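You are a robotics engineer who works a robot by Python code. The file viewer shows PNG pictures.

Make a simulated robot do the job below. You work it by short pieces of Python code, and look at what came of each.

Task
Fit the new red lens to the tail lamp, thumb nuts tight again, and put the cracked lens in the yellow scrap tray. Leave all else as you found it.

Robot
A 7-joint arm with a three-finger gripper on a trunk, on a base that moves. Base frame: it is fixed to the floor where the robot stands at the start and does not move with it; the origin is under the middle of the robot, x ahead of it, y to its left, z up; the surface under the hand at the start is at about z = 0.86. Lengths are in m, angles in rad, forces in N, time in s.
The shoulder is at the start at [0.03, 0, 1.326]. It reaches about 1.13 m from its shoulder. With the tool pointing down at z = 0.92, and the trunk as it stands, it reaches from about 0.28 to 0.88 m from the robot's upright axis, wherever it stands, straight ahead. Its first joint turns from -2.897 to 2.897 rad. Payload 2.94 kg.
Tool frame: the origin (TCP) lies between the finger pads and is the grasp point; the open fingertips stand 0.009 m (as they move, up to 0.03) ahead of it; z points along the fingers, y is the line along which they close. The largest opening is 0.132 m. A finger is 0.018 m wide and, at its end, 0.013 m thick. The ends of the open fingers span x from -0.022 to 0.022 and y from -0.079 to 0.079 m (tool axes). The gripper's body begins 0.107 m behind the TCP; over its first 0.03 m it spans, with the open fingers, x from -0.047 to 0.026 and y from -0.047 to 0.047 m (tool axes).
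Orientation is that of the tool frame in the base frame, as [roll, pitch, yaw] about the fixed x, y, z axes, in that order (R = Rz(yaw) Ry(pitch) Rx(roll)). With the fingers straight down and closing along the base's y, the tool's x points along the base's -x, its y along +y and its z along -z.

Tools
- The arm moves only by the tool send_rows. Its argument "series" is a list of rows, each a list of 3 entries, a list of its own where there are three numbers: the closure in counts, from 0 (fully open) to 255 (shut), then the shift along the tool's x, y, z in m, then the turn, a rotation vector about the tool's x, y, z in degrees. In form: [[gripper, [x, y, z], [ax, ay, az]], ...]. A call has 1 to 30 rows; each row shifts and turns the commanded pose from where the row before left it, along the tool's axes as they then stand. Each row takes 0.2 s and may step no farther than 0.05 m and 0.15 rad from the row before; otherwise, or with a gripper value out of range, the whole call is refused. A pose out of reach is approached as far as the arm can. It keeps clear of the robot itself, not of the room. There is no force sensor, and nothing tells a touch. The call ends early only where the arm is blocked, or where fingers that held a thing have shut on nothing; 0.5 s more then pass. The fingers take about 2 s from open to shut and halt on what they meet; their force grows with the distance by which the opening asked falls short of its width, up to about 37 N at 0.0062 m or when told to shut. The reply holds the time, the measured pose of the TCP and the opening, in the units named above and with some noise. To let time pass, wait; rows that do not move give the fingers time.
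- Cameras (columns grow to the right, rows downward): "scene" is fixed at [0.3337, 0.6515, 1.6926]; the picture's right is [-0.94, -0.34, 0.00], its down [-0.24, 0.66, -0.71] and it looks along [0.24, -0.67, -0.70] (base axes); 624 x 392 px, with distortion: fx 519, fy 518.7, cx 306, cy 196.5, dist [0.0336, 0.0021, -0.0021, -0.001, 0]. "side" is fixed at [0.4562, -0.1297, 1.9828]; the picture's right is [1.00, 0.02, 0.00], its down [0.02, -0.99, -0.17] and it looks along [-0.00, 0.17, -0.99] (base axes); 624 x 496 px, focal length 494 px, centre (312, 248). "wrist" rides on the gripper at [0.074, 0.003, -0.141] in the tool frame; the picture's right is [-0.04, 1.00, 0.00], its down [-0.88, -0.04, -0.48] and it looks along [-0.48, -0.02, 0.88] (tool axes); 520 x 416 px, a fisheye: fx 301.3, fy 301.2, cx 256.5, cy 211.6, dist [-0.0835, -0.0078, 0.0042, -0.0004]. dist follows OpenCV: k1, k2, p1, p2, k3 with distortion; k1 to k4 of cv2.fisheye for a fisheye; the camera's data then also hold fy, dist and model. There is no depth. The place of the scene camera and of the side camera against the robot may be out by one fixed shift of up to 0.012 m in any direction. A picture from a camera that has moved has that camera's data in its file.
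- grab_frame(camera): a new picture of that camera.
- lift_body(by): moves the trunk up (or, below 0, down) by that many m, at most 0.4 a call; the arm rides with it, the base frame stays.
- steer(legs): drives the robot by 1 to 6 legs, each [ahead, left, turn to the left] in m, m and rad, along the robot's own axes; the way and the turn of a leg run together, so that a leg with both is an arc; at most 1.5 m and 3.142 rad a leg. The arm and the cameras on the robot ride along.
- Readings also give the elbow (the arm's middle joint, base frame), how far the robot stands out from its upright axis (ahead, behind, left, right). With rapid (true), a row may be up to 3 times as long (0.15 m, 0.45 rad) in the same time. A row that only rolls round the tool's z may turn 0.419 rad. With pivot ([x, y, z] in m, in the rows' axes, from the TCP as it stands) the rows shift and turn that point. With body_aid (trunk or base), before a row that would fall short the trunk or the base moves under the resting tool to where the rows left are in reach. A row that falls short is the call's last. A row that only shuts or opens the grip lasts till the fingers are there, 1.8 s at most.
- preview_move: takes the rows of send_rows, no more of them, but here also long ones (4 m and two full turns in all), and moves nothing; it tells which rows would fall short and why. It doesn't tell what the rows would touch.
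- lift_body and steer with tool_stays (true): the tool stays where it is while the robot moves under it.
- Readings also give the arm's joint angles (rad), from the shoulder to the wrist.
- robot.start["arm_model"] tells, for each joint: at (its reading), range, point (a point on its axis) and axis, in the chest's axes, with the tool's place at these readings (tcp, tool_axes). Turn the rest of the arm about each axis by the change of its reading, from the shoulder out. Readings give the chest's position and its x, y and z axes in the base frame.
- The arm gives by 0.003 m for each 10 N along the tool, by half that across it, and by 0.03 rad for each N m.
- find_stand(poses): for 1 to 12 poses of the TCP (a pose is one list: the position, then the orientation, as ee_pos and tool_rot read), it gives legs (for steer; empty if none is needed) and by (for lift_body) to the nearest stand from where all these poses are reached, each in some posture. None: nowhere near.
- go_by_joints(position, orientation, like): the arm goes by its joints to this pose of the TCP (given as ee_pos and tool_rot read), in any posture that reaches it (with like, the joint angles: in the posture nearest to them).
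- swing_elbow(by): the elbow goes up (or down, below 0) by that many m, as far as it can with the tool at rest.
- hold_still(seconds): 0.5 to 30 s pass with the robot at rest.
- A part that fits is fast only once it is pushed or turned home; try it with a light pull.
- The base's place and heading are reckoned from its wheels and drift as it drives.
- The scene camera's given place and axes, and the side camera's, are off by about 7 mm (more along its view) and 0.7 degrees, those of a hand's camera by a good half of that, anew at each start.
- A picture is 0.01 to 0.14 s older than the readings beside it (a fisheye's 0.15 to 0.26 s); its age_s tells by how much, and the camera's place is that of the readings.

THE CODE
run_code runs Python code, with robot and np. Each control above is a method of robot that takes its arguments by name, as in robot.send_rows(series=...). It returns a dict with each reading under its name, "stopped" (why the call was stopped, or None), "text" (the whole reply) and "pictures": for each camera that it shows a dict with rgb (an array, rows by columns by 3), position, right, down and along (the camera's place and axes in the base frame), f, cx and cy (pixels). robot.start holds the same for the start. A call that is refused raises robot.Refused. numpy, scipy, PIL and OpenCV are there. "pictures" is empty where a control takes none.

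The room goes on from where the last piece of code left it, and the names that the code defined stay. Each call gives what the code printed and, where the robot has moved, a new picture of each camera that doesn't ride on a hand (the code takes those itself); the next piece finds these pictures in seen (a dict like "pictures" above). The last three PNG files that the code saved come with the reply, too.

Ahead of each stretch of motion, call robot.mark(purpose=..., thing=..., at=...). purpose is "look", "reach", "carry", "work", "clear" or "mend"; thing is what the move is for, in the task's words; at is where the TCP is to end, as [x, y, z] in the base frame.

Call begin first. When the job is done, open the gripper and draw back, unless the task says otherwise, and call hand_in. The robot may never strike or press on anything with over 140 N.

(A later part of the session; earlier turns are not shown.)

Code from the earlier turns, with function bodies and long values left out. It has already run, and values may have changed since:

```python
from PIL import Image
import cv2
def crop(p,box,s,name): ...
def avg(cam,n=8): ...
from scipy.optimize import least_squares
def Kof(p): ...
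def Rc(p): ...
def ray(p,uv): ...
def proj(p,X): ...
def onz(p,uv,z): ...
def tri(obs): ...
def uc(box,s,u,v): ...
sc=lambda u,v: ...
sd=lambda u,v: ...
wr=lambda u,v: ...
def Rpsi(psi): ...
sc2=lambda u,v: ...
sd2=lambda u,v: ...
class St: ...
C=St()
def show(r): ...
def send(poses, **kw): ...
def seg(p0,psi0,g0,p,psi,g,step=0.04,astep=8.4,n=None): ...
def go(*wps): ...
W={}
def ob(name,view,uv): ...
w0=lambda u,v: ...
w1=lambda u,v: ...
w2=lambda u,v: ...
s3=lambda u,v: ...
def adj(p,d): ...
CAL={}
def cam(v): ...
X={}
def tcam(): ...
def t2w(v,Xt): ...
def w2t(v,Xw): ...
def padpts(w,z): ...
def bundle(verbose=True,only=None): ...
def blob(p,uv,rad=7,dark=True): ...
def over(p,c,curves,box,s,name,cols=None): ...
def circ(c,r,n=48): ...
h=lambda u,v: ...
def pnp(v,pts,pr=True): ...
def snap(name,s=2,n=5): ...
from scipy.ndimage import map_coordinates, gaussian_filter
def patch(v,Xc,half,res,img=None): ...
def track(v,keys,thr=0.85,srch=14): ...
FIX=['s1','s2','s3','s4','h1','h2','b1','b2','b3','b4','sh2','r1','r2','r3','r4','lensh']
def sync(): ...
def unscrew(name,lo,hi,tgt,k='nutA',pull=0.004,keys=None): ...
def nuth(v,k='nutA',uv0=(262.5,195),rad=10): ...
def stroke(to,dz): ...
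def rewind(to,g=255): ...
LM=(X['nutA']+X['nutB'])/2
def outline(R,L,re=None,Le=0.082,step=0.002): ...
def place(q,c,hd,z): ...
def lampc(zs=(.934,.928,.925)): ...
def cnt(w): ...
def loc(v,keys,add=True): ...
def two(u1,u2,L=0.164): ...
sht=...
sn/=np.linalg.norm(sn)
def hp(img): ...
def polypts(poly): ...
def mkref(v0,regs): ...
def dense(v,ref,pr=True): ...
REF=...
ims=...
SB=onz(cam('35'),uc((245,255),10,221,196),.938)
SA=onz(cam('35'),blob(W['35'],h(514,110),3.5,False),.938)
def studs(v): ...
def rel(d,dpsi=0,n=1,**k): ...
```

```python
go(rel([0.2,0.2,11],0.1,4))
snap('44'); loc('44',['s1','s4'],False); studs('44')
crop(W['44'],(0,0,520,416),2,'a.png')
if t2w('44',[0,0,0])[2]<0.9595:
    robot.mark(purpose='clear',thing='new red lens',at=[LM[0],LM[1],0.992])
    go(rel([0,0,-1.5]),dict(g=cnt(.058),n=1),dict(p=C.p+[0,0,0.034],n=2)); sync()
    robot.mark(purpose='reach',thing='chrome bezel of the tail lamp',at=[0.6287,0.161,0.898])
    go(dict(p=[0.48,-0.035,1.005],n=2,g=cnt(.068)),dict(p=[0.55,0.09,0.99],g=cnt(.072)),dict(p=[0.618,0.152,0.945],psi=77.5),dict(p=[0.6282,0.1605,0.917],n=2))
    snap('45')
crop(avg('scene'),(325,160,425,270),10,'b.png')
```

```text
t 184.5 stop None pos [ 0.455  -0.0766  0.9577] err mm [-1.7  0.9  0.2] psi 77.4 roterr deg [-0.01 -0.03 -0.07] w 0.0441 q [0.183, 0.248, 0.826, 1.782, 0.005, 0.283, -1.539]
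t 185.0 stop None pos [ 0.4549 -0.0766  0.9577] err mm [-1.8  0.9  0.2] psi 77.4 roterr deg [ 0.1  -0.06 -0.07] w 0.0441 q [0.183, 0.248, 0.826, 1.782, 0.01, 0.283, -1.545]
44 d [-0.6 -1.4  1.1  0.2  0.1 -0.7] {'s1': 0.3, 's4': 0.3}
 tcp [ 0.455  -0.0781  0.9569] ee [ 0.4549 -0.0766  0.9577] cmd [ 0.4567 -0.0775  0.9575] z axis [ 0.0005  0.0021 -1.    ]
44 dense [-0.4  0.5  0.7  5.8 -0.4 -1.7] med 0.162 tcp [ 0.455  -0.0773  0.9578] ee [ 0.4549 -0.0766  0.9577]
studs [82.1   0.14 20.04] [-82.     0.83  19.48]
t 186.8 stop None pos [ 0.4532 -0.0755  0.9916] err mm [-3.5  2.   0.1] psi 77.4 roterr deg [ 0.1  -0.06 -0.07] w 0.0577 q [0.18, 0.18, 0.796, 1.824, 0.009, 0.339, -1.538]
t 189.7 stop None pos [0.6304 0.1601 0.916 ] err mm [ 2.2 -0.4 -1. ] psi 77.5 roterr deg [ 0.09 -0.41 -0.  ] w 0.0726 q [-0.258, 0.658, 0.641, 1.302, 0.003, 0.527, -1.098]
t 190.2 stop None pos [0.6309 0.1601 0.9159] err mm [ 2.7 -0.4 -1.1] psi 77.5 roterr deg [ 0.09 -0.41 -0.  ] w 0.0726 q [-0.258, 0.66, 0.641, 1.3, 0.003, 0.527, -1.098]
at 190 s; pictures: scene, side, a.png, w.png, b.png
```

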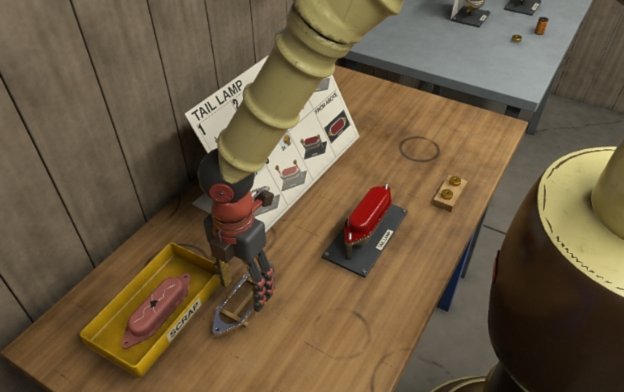

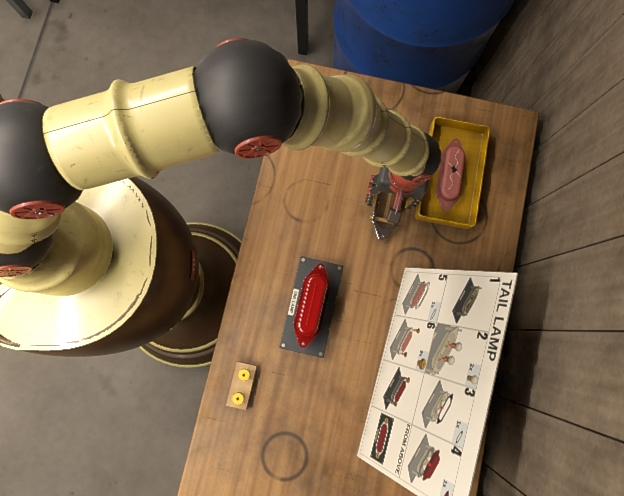

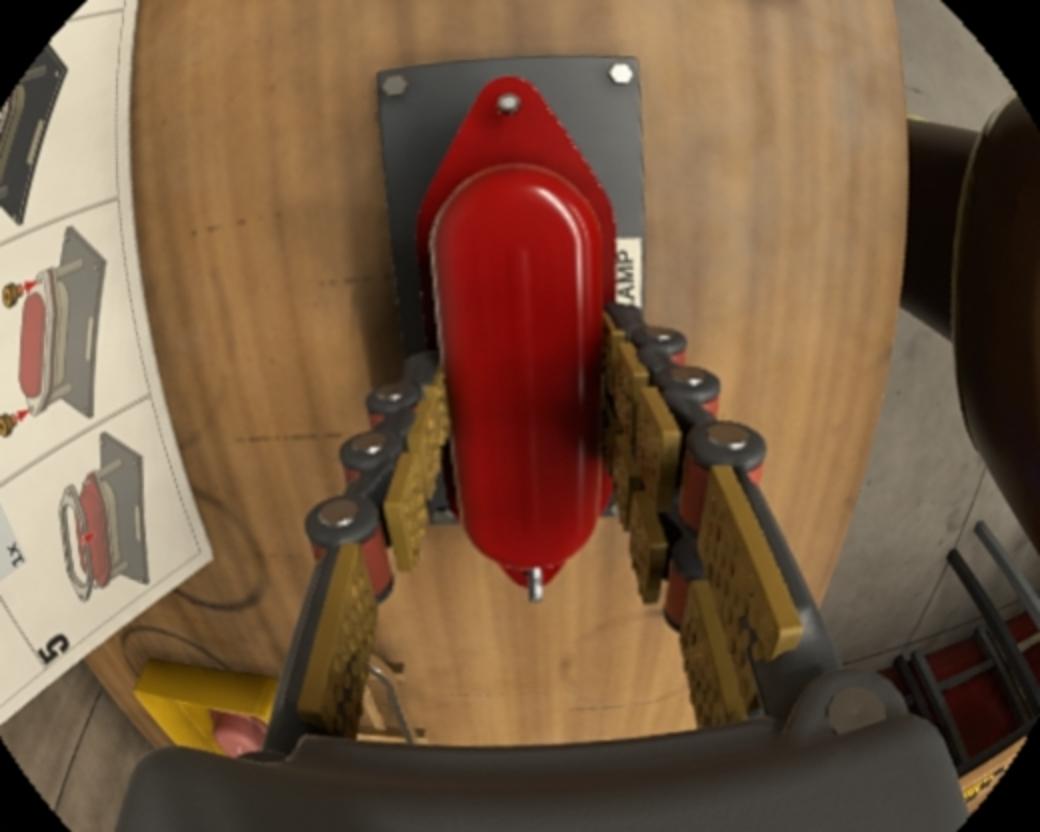

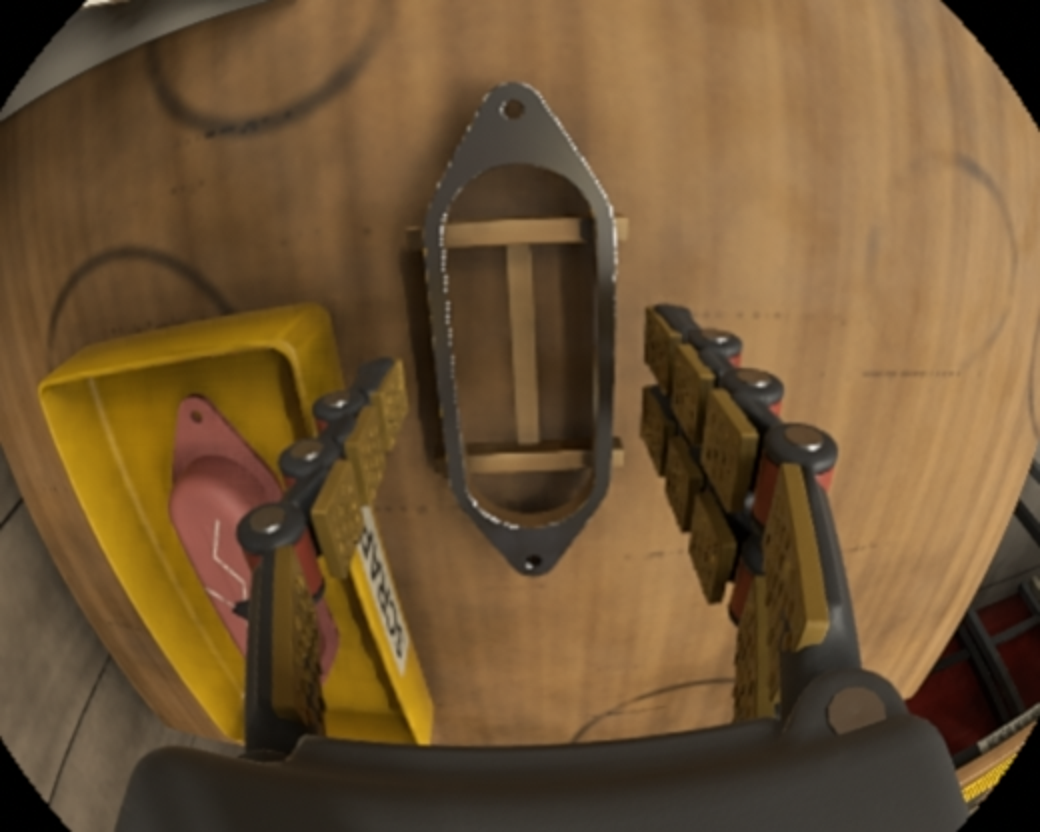

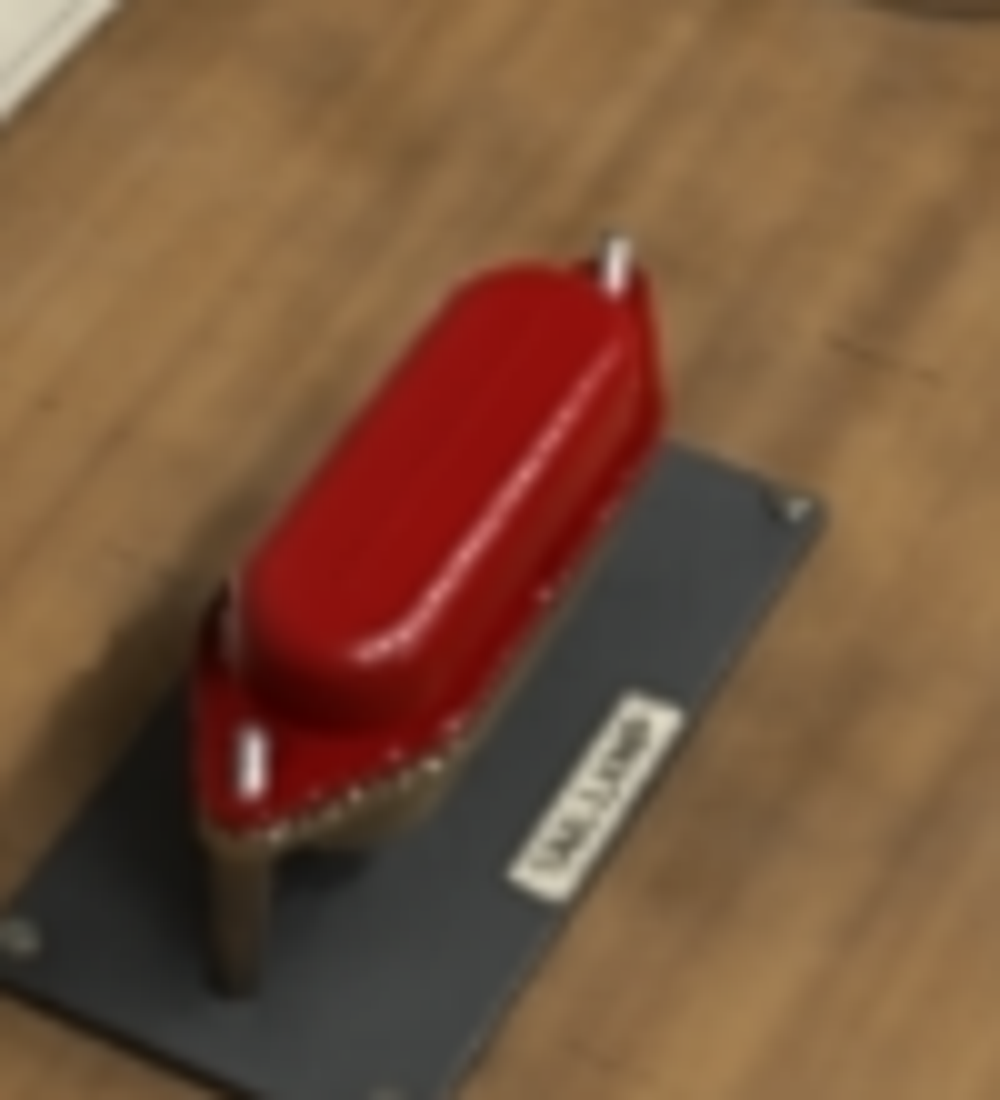

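```python
two(h(508,101.5),h(531.5,589.5))
m,ang=two(h(512,108),h(533.5,561.5))
t=C.p+Rpsi(C.psi).apply(m-[0,0,0.0240])
go(dict(p=t,g=cnt(.066),psi=C.psi-ang,n=3),dict(n=1))
snap('46')
```

```text
ends [82.3 -0.2 22.9] [-81.7  -0.6  22.9] mid [ 0.3 -0.4 22.9] ang 0.16
ends [81.1  0.8 40. ] [-82.9   0.5  40. ] mid [-0.9  0.7 40. ] ang 0.09
t 191.3 stop None pos [0.6305 0.1623 0.9012] err mm [2.8 0.8 0.2] psi 77.4 roterr deg [-0.04 -0.2   0.03] w 0.065 q [-0.264, 0.693, 0.642, 1.279, 0.0, 0.518, -1.091]
t 191.8 stop None pos [0.6307 0.1623 0.9013] err mm [3.  0.8 0.3] psi 77.4 roterr deg [ 0.07 -0.23  0.03] w 0.065 q [-0.262, 0.693, 0.642, 1.279, 0.0, 0.518, -1.091]
at 192 s; pictures: scene, side, w.png
```

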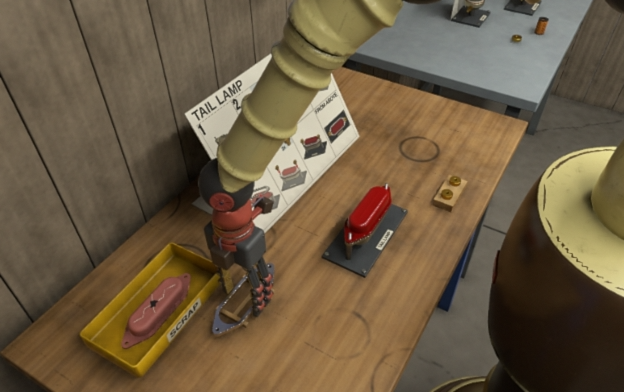

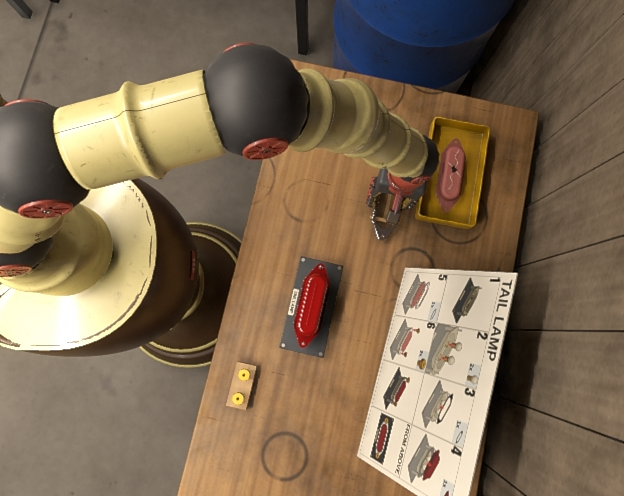

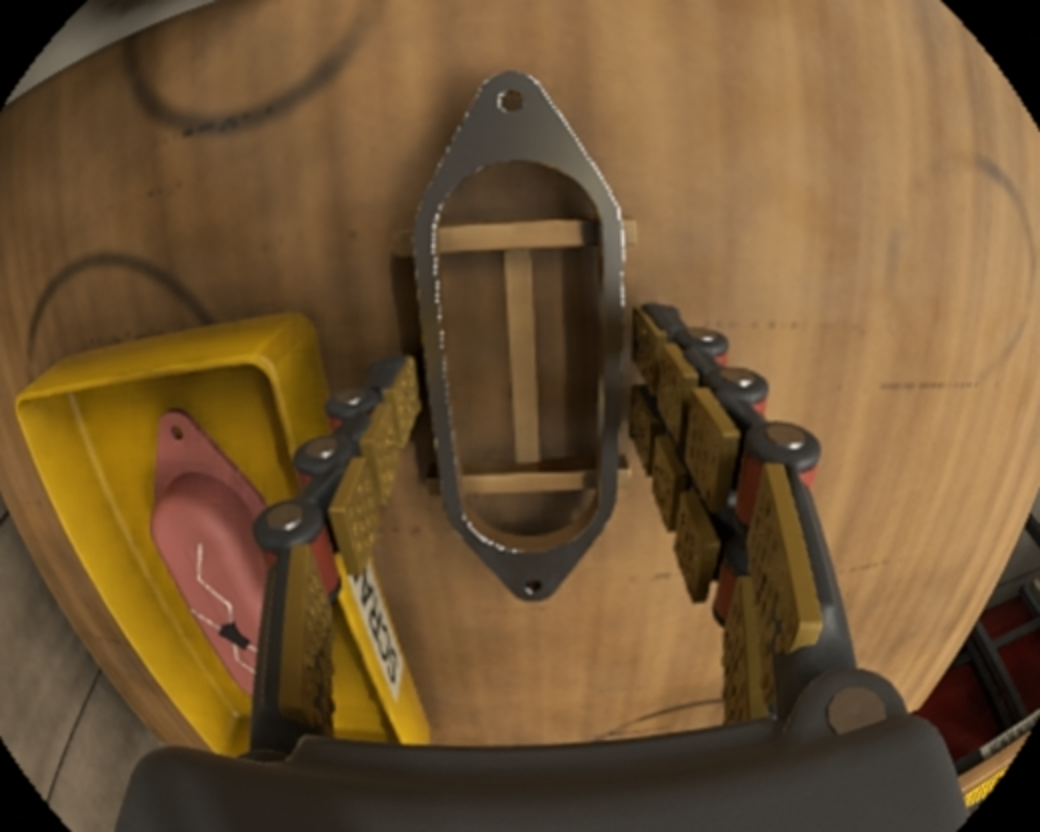

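```python
m,ang=two(h(510.5,100),h(532.5,587))
go(rel([0.3,0.2,0.6]),dict(g=cnt(.050),n=1))
robot.mark(purpose='carry',thing='chrome bezel of the tail lamp',at=[LM[0],LM[1],0.958])
assert 0.055<C.r['width']<0.059
sync()
go(dict(p=C.p+[0,0,0.012],n=2),dict(p=[0.618,0.15,0.95],n=2),dict(p=[0.55,0.085,1.0]),dict(p=[0.47,-0.05,1.006]),dict(p=[0.4554,-0.077,0.998],psi=77.5,n=2),dict(p=[0.4554,-0.077,0.984],n=2))
snap('47'); loc('47',['s1','s4'],False); studs('47')
crop(W['47'],(225,25,285,80),12,'a.png')
```

```text
ends [82.7  0.5 23.7] [-81.3  -0.2  23.7] mid [ 0.7  0.1 23.7] ang 0.25
t 193.8 stop None pos [0.6298 0.1616 0.8992] err mm [ 2.3  0.3 -1.2] psi 77.4 roterr deg [-0.04 -0.2   0.03] w 0.0573 q [-0.262, 0.693, 0.644, 1.281, -0.002, 0.517, -1.089]
t 197.2 stop None pos [ 0.4529 -0.0798  0.9856] err mm [-2.5 -2.8  1.6] psi 77.5 roterr deg [-0.06 -0.02  0.06] w 0.0573 q [0.19, 0.188, 0.803, 1.815, 0.002, 0.328, -1.545]
t 197.7 stop None pos [ 0.4529 -0.0799  0.9861] err mm [-2.5 -2.9  2.1] psi 77.5 roterr deg [-0.08 -0.08  0.06] w 0.0573 q [0.19, 0.188, 0.803, 1.815, 0.002, 0.328, -1.543]
47 d [-0.5 -1.5  0.6  0.4  0.1 -0.7] {'s1': 0.3, 's4': 0.3}
 tcp [ 0.4537 -0.0813  0.9844] ee [ 0.4529 -0.0799  0.9861] cmd [ 0.4554 -0.077   0.984 ] z axis [ 0.0015 -0.0006 -1.    ]
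47 dense [-0.3  0.5  0.1  5.5  0.  -2.4] med 0.129 tcp [ 0.4537 -0.0804  0.9854] ee [ 0.4529 -0.0799  0.9861]
studs [78.57 -0.2  47.8 ] [-85.53   0.11  46.91]
at 198 s; pictures: scene, side, w.png, a.png
```

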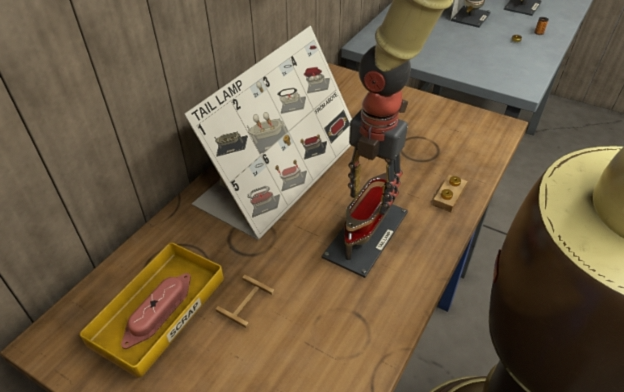

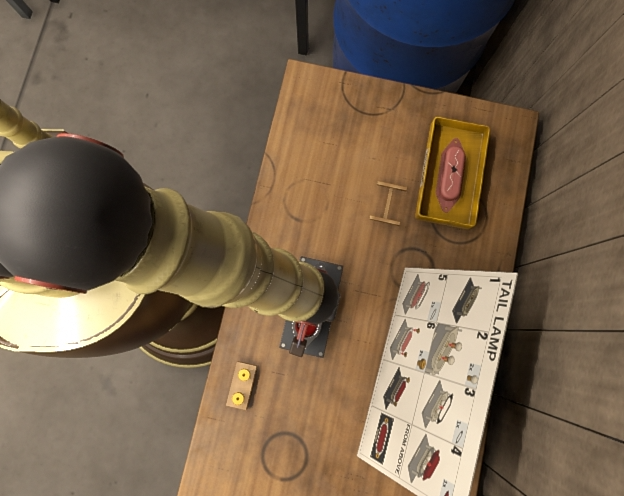

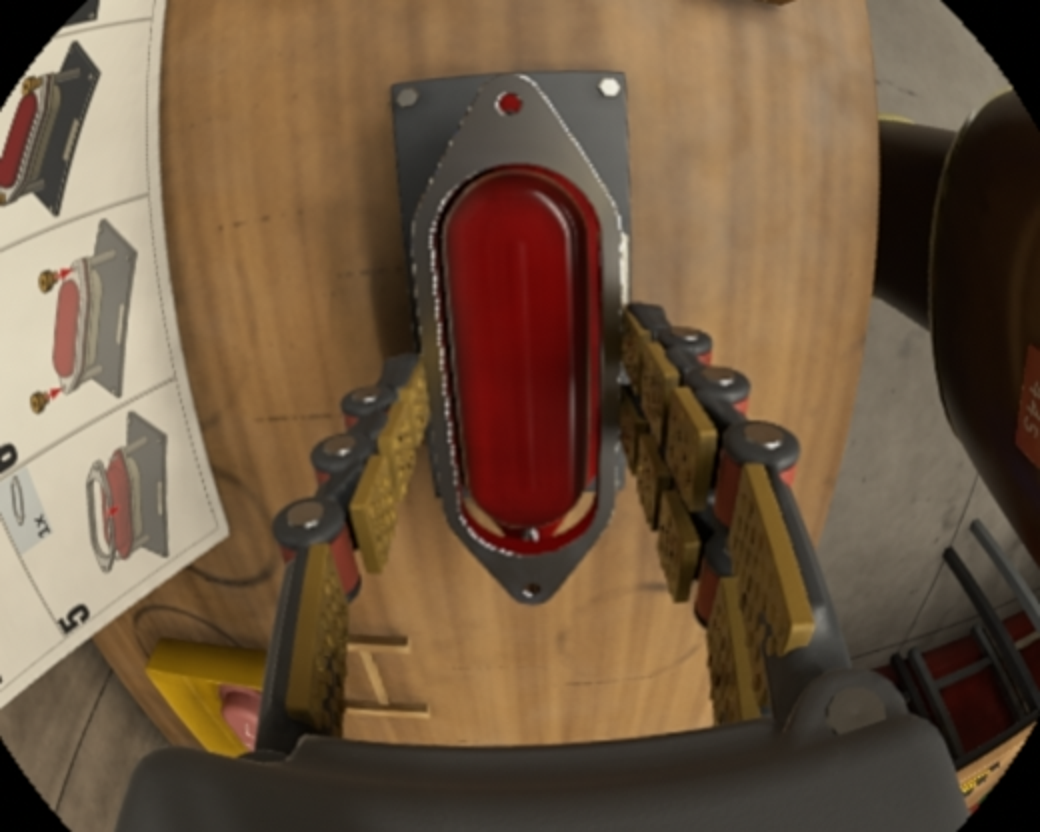

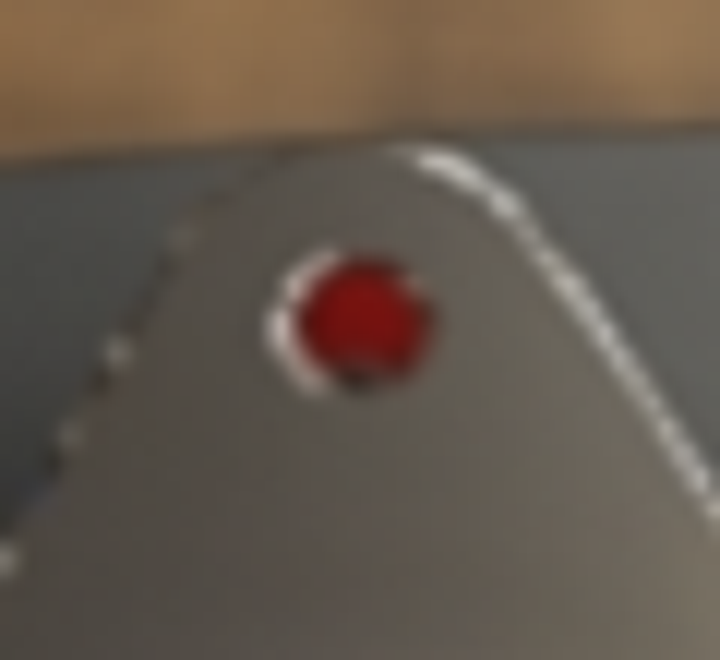

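```python
m,ang=two(uc((225,25),12,362,324),h(532,589.5))
go(rel([-3.3,-0.1,3],0.3,2),rel([-3.3,-0.1,13.5],0.3,4))
snap('48'); loc('48',['s1','s4'],False); studs('48')
crop(W['48'],(225,25,285,80),12,'a.png')
```

```text
ends [81.7  0.3 23.5] [-82.3  -0.4  23.5] mid [-0.3 -0.1 23.5] ang 0.26
t 199.3 stop None pos [ 0.4551 -0.0779  0.9717] err mm [-1.1 -4.1  1.2] psi 77.8 roterr deg [ 0.06 -0.28  0.04] w 0.0573 q [0.182, 0.215, 0.819, 1.801, 0.005, 0.298, -1.548]
t 199.8 stop None pos [ 0.4551 -0.0778  0.9719] err mm [-1.1 -4.   1.4] psi 77.8 roterr deg [ 0.08 -0.46  0.16] w 0.0573 q [0.182, 0.213, 0.819, 1.801, 0.009, 0.297, -1.552]
48 d [-0.9 -1.   1.   0.1  0.2 -1. ] {'s1': 0.4, 's4': 0.4}
 tcp [ 0.4554 -0.0775  0.9706] ee [ 0.4551 -0.0778  0.9719] cmd [ 0.4562 -0.0738  0.9705] z axis [ 0.0073 -0.0002 -1.    ]
48 dense [-0.7  0.4  0.8  4.1  1.2 -3.7] med 0.139 tcp [ 0.4552 -0.0768  0.9712] ee [ 0.4551 -0.0778  0.9719]
studs [82.58  1.2  33.42] [-81.52   0.32  32.98]
at 200 s; pictures: scene, side, w.png, a.png
```

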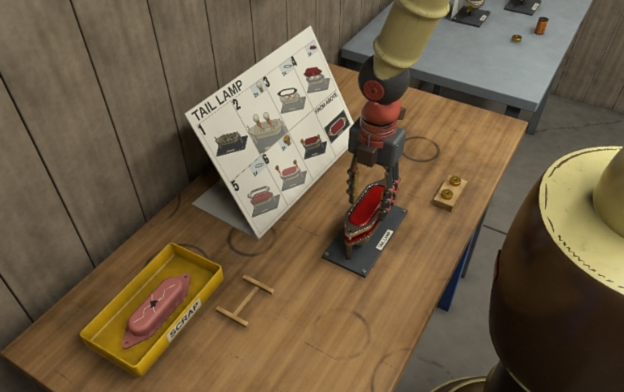

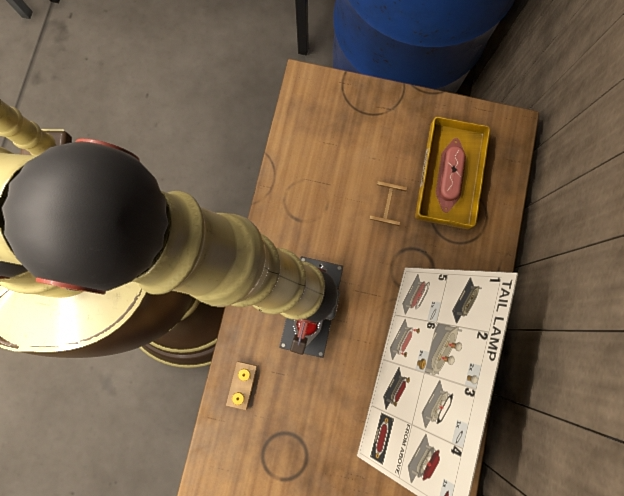

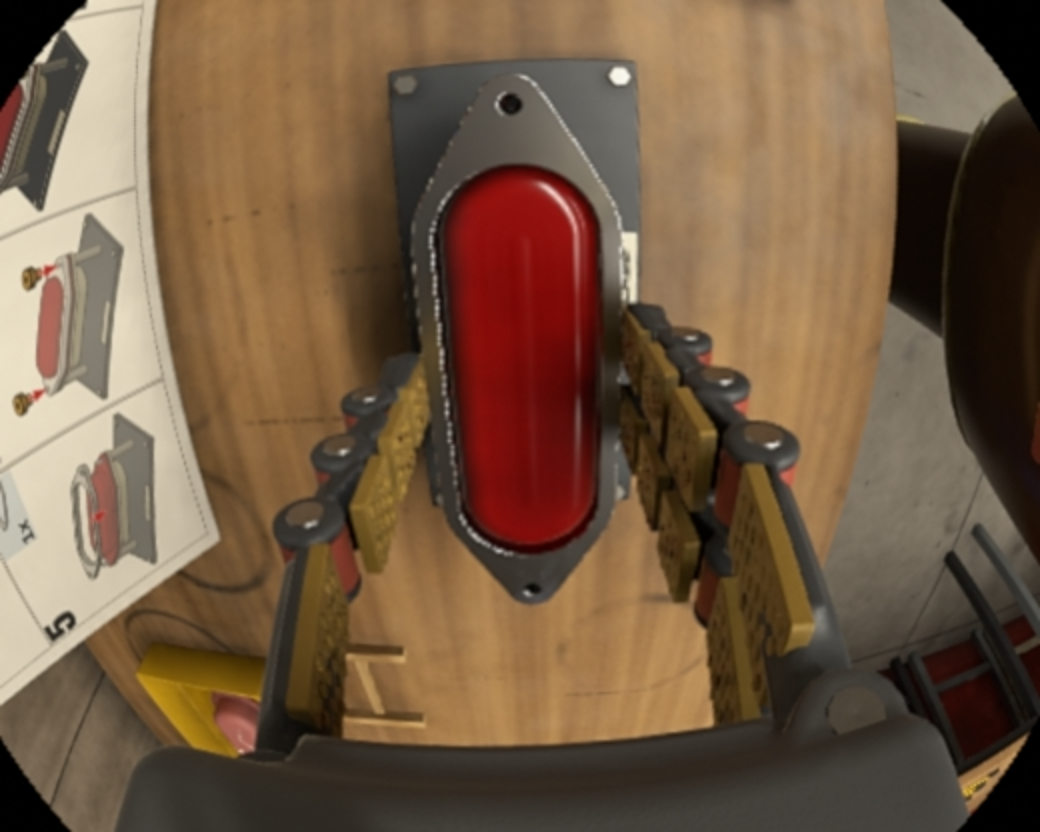

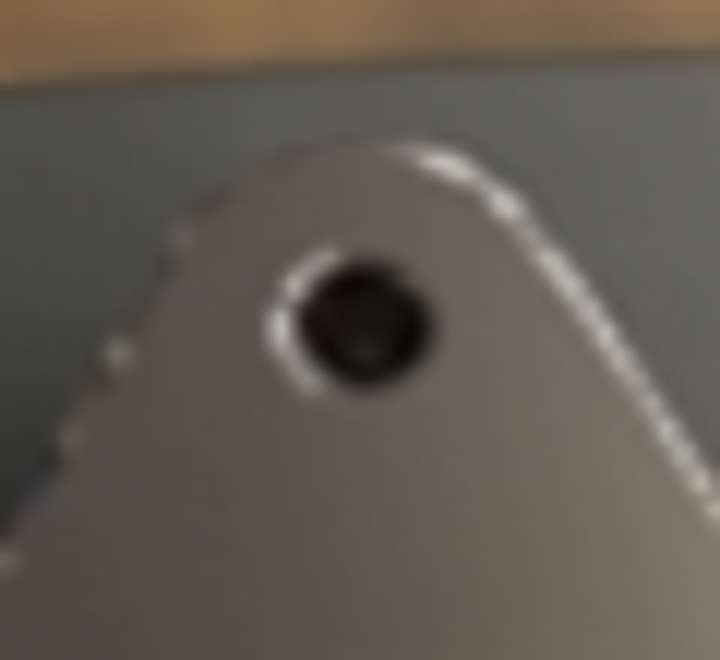

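```python
go(rel([0.4,0.7,1.5],0,1),rel([0.4,0.7,8],0,3))
snap('49'); loc('49',['s1','s4'],False); studs('49')
z=t2w('49',[0,0,0])[2]
if z<0.9648:
    go(rel([0,0,(z-0.9570)*1e3+1.5],0,3))
    snap('50'); loc('50',['s1','s4'],False); studs('50')
crop(avg('scene'),(325,160,425,270),10,'b.png')
```

```text
t 201.3 stop None pos [ 0.4547 -0.076   0.9638] err mm [-0.7 -2.   1.3] psi 77.8 roterr deg [ 0.11 -0.59  0.27] w 0.0573 q [0.183, 0.227, 0.827, 1.794, 0.016, 0.279, -1.559]
t 201.8 stop None pos [ 0.4546 -0.076   0.9638] err mm [-0.8 -2.   1.3] psi 77.8 roterr deg [ 0.11 -0.59  0.16] w 0.0573 q [0.183, 0.227, 0.827, 1.794, 0.016, 0.281, -1.559]
49 d [-0.6 -1.6  0.9  0.3  0.3 -0.9] {'s1': 0.4, 's4': 0.3}
 tcp [ 0.4544 -0.0774  0.962 ] ee [ 0.4546 -0.076   0.9638] cmd [ 0.4554 -0.074   0.9625] z axis [ 0.0096  0.0006 -1.    ]
49 dense [-0.7 -0.   0.5  4.3  2.2 -2.6] med 0.15 tcp [ 0.4544 -0.0767  0.9628] ee [ 0.4546 -0.076   0.9638]
studs [82.56  0.36 24.94] [-81.54  -0.52  24.72]
t 202.6 stop None pos [ 0.4544 -0.0762  0.9572] err mm [-1.  -2.2  2. ] psi 77.8 roterr deg [-0.06 -0.26  0.1 ] w 0.0573 q [0.182, 0.241, 0.831, 1.785, 0.009, 0.278, -1.548]
t 203.1 stop None pos [ 0.4544 -0.0762  0.9571] err mm [-1.  -2.2  1.9] psi 77.8 roterr deg [-0.03 -0.15  0.1 ] w 0.0573 q [0.182, 0.241, 0.831, 1.784, 0.009, 0.278, -1.548]
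50 d [-0.9 -2.6  0.6  0.5  0.1 -0.8] {'s1': 0.3, 's4': 0.3}
 tcp [ 0.4543 -0.0773  0.9571] ee [ 0.4544 -0.0762  0.9571] cmd [ 0.4554 -0.074   0.9552] z axis [ 0.0064  0.0006 -1.    ]
50 dense [-1.1 -0.9  0.3  5.4  1.2 -0.8] med 0.161 tcp [ 0.4545 -0.0766  0.9578] ee [ 0.4544 -0.0762  0.9571]
studs [82.64  0.25 20.07] [-81.46  -0.47  19.58]
at 203 s; pictures: scene, side, w.png, b.png
```

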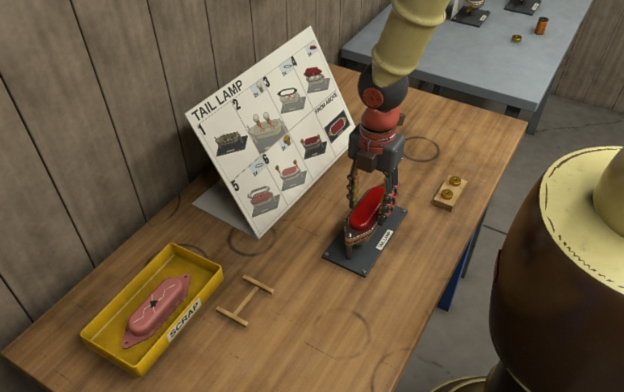

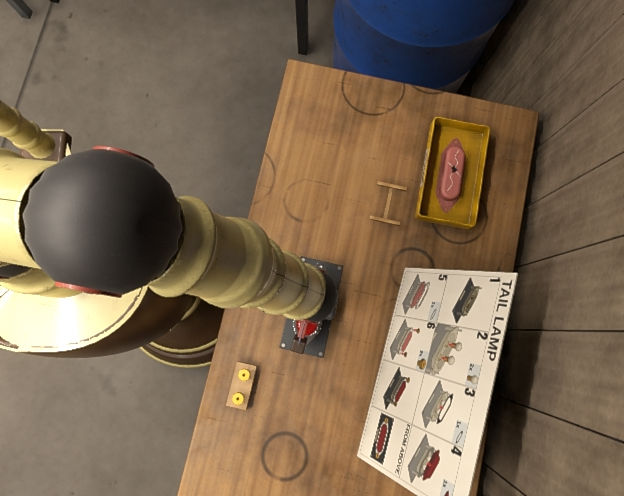

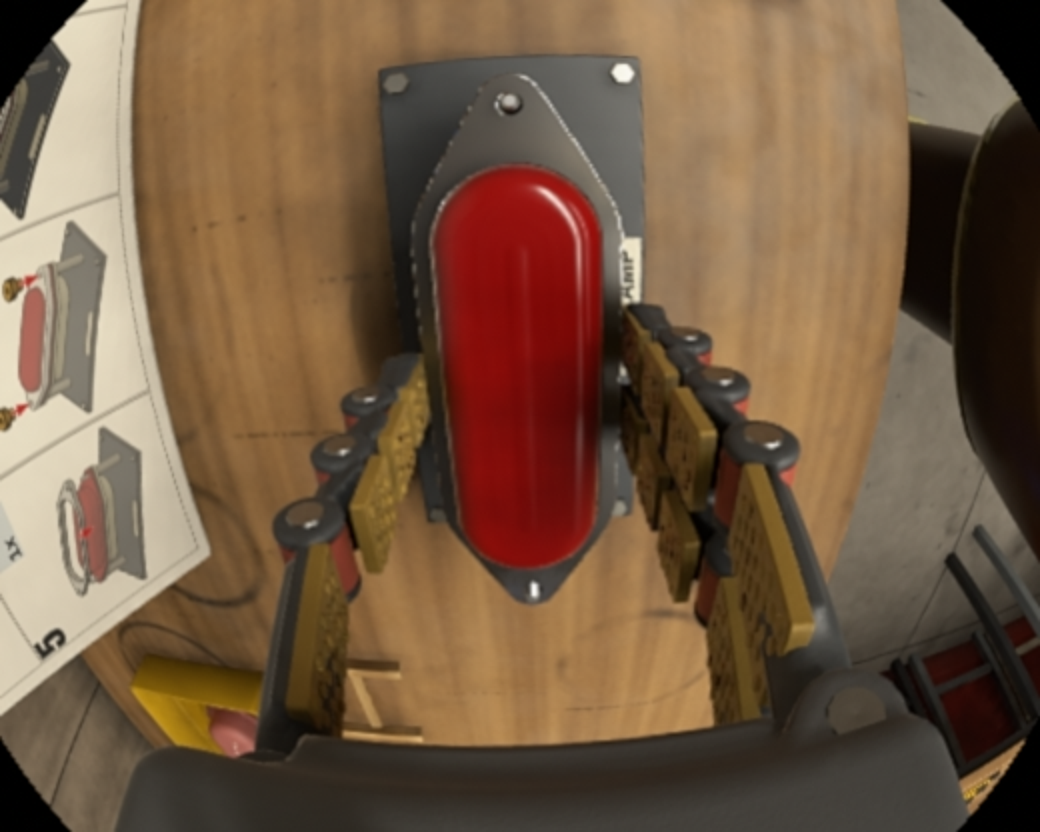

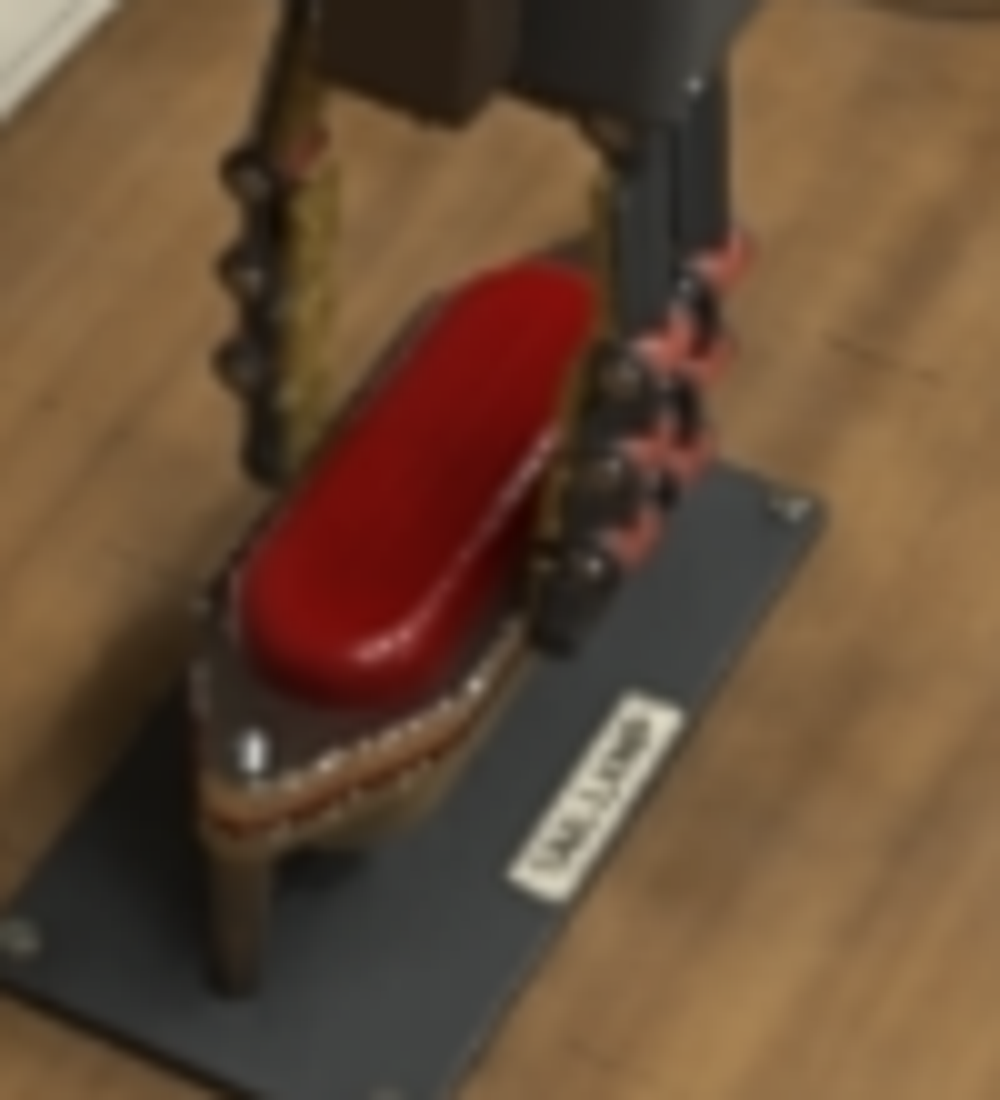

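```python
robot.mark(purpose='clear',thing='chrome bezel of the tail lamp',at=[LM[0],LM[1],0.99])
go(rel([0,0,-1.5]),dict(g=cnt(.069),n=1),dict(p=C.p+[0,0,0.034],n=2)); sync()
robot.mark(purpose='reach',thing='far thumb nut',at=[0.3104,-0.2255,0.910])
go(dict(p=[0.42,-0.115,1.0],g=cnt(.06),n=2),dict(p=[0.335,-0.20,0.985],g=185,psi=78),dict(p=[0.3104,-0.2255,0.95],n=2),dict(p=[0.3104,-0.2255,0.929],n=2))
snap('51'); loc('51',[k for k in FIX if k!='lensh'])
print(w2t('51',X['h1']+[0,0,.01]))
crop(W['51'],(210,70,310,230),7,'a.png')
crop(avg('scene'),(325,160,425,270),10,'b.png')
```

```text
t 204.8 stop None pos [ 0.4536 -0.077   0.9916] err mm [-1.8 -3.   2.4] psi 77.8 roterr deg [-0.03 -0.15  0.1 ] w 0.0687 q [0.185, 0.175, 0.799, 1.826, 0.007, 0.335, -1.552]
t 207.9 stop None pos [ 0.3144 -0.2235  0.9234] err mm [ 4.   2.  -5.6] psi 78.0 roterr deg [-0.13 -0.07 -0.22] w 0.0361 q [0.67, 0.208, 0.935, 1.878, 0.012, 0.115, -2.042]
t 208.4 stop None pos [ 0.3143 -0.2235  0.9235] err mm [ 3.9  2.  -5.5] psi 78.0 roterr deg [-0.13 -0.07 -0.22] w 0.0361 q [0.67, 0.208, 0.935, 1.878, 0.014, 0.115, -2.044]
51 d [-0.3 -0.3 -2.2 -0.5  0.6 -3.5] {'s4': 0.5, 'b1': 0.6, 'b2': 0.3}
 tcp [ 0.3146 -0.2252  0.9257] ee [ 0.3143 -0.2235  0.9235] cmd [ 0.3104 -0.2255  0.929 ] z axis [ 0.0043 -0.0017 -1.    ]
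[0.0011 0.0042 0.0378]
at 208 s; pictures: scene, side, w.png, a.png, b.png
```

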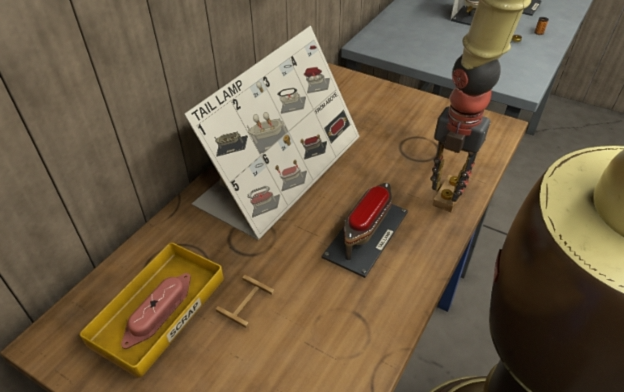

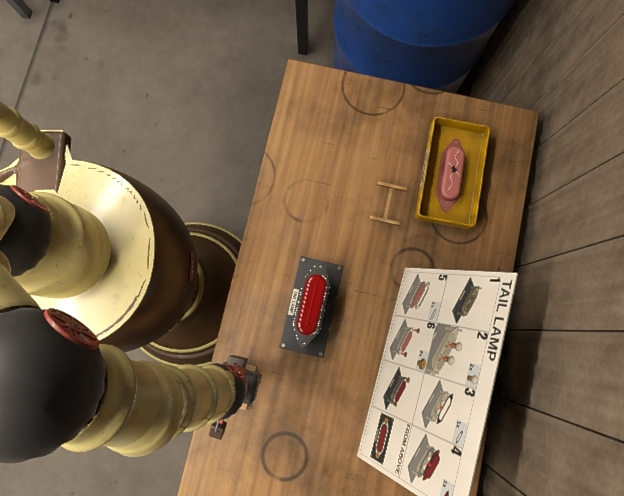

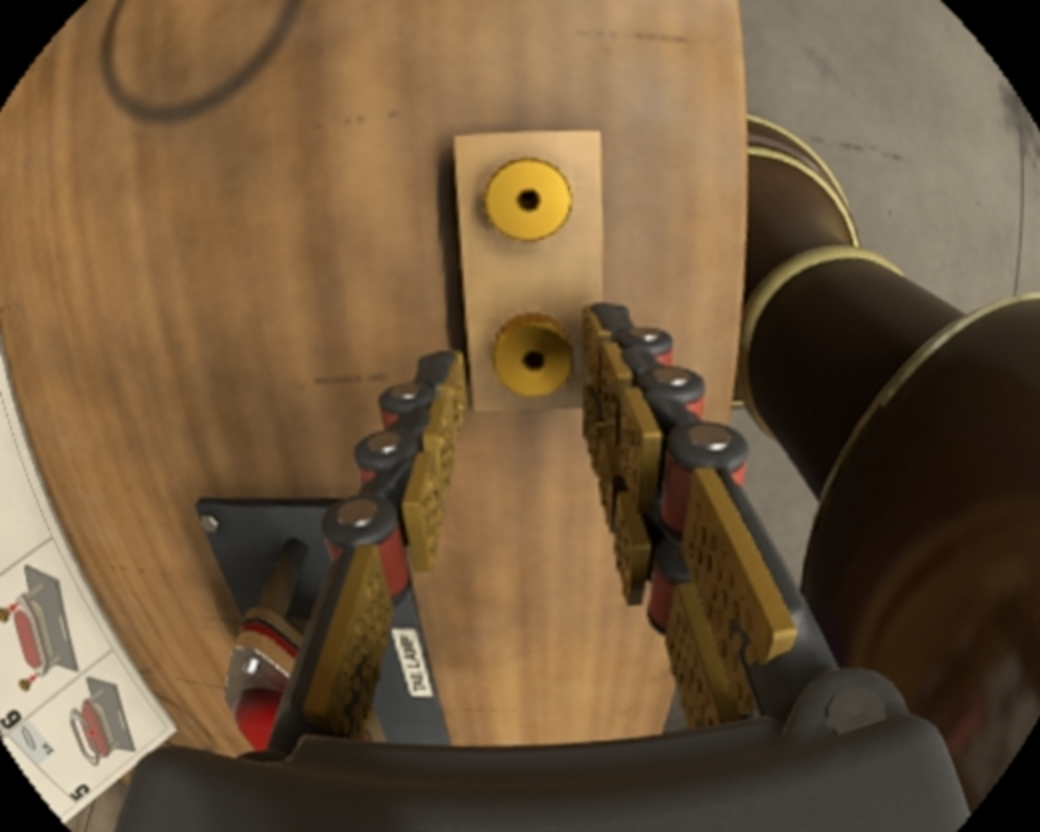

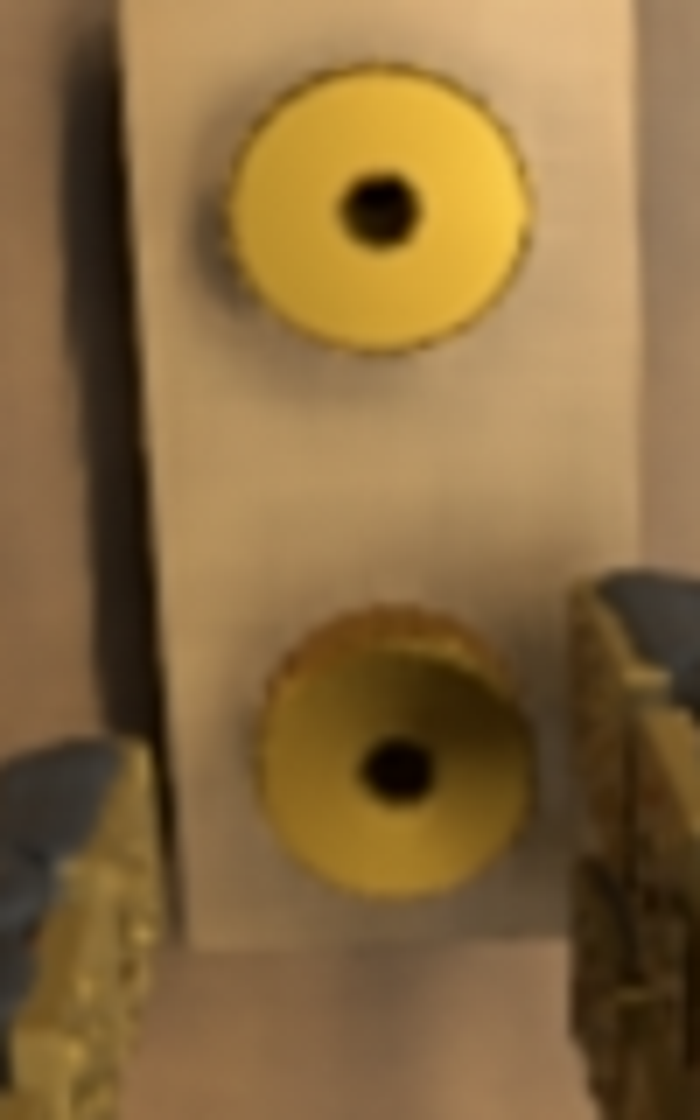

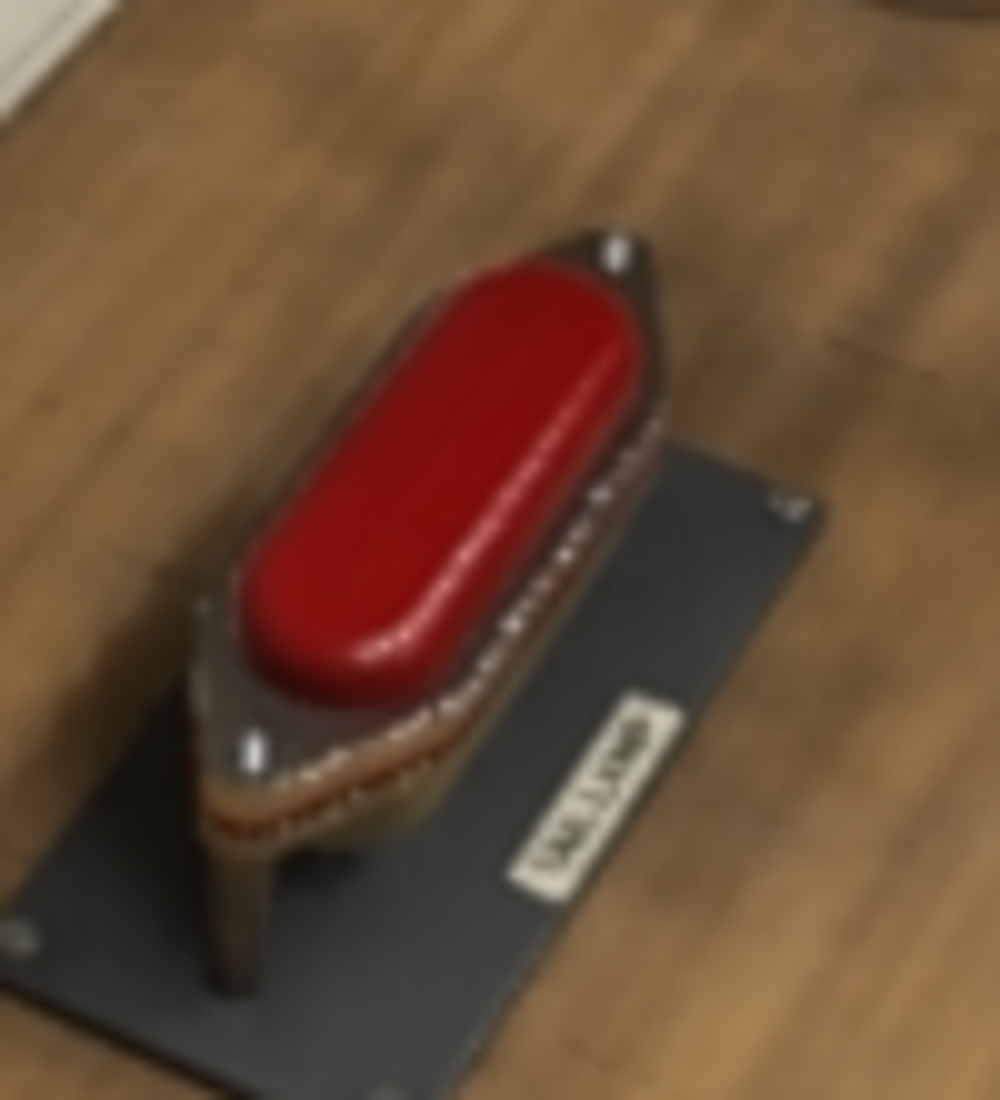

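```python
uB=uc((210,70),7,397,770); uA=uc((210,70),7,381,210)
nb=onz(tcam(),uB,.0375); print(nb, np.linalg.norm(onz(tcam(),uc((210,70),7,227,210),.0375)-onz(tcam(),uc((210,70),7,534,210),.0375)))
X['pA']=onz(cam('51'),uA,.888); X['pB']=onz(cam('51'),uB,.888); print(X['pA'],X['pB']); ob('pA','51',uA)
FIX=[k for k in FIX if k not in('lensh','h1','h2')]
go(rel([nb[0]*1e3,nb[1]*1e3-.4,5],0,2),rel([nb[0]*1e3,nb[1]*1e3-.4,15.5],0,3,g=192))
snap('52'); loc('52',FIX+['pA']); print(w2t('52',X['pB']),blob(W['52'],(262.5,194),8))
over(W['52'],tcam(),[circ([0,0.0004,.0215],.012),circ([0,0.0004,.0215],.003,16)],(190,130,350,260),6,'a.png')
```

```text
[0.0022 0.0033 0.0375] 0.025249548867456572
[ 0.2998 -0.276   0.888 ] [ 0.3111 -0.2267  0.888 ]
t 209.8 stop None pos [ 0.3108 -0.2233  0.9104] err mm [ 3.7  3.8 -3.1] psi 78.0 roterr deg [-0.1   0.06 -0.1 ] w 0.0329 q [0.681, 0.239, 0.951, 1.857, 0.017, 0.091, -2.058]
t 210.3 stop None pos [ 0.3107 -0.2232  0.9104] err mm [ 3.6  3.9 -3.1] psi 78.0 roterr deg [-0.1   0.06 -0.1 ] w 0.0329 q [0.681, 0.239, 0.951, 1.857, 0.017, 0.091, -2.058]
52 d [-1.1 -0.4 -1.7 -0.2  1.  -3.9] {'s4': 0.6, 'b1': 0.4, 'b2': 0.1, 'pA': 0.2}
 tcp [ 0.3104 -0.227   0.9115] ee [ 0.3107 -0.2232  0.9104] cmd [ 0.3071 -0.2271  0.9135] z axis [ 0.003  -0.0004 -1.    ]
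[-0.0004 -0.0006  0.0235] [261.6108 193.0211]
at 210 s; pictures: scene, side, w.png, a.png
```

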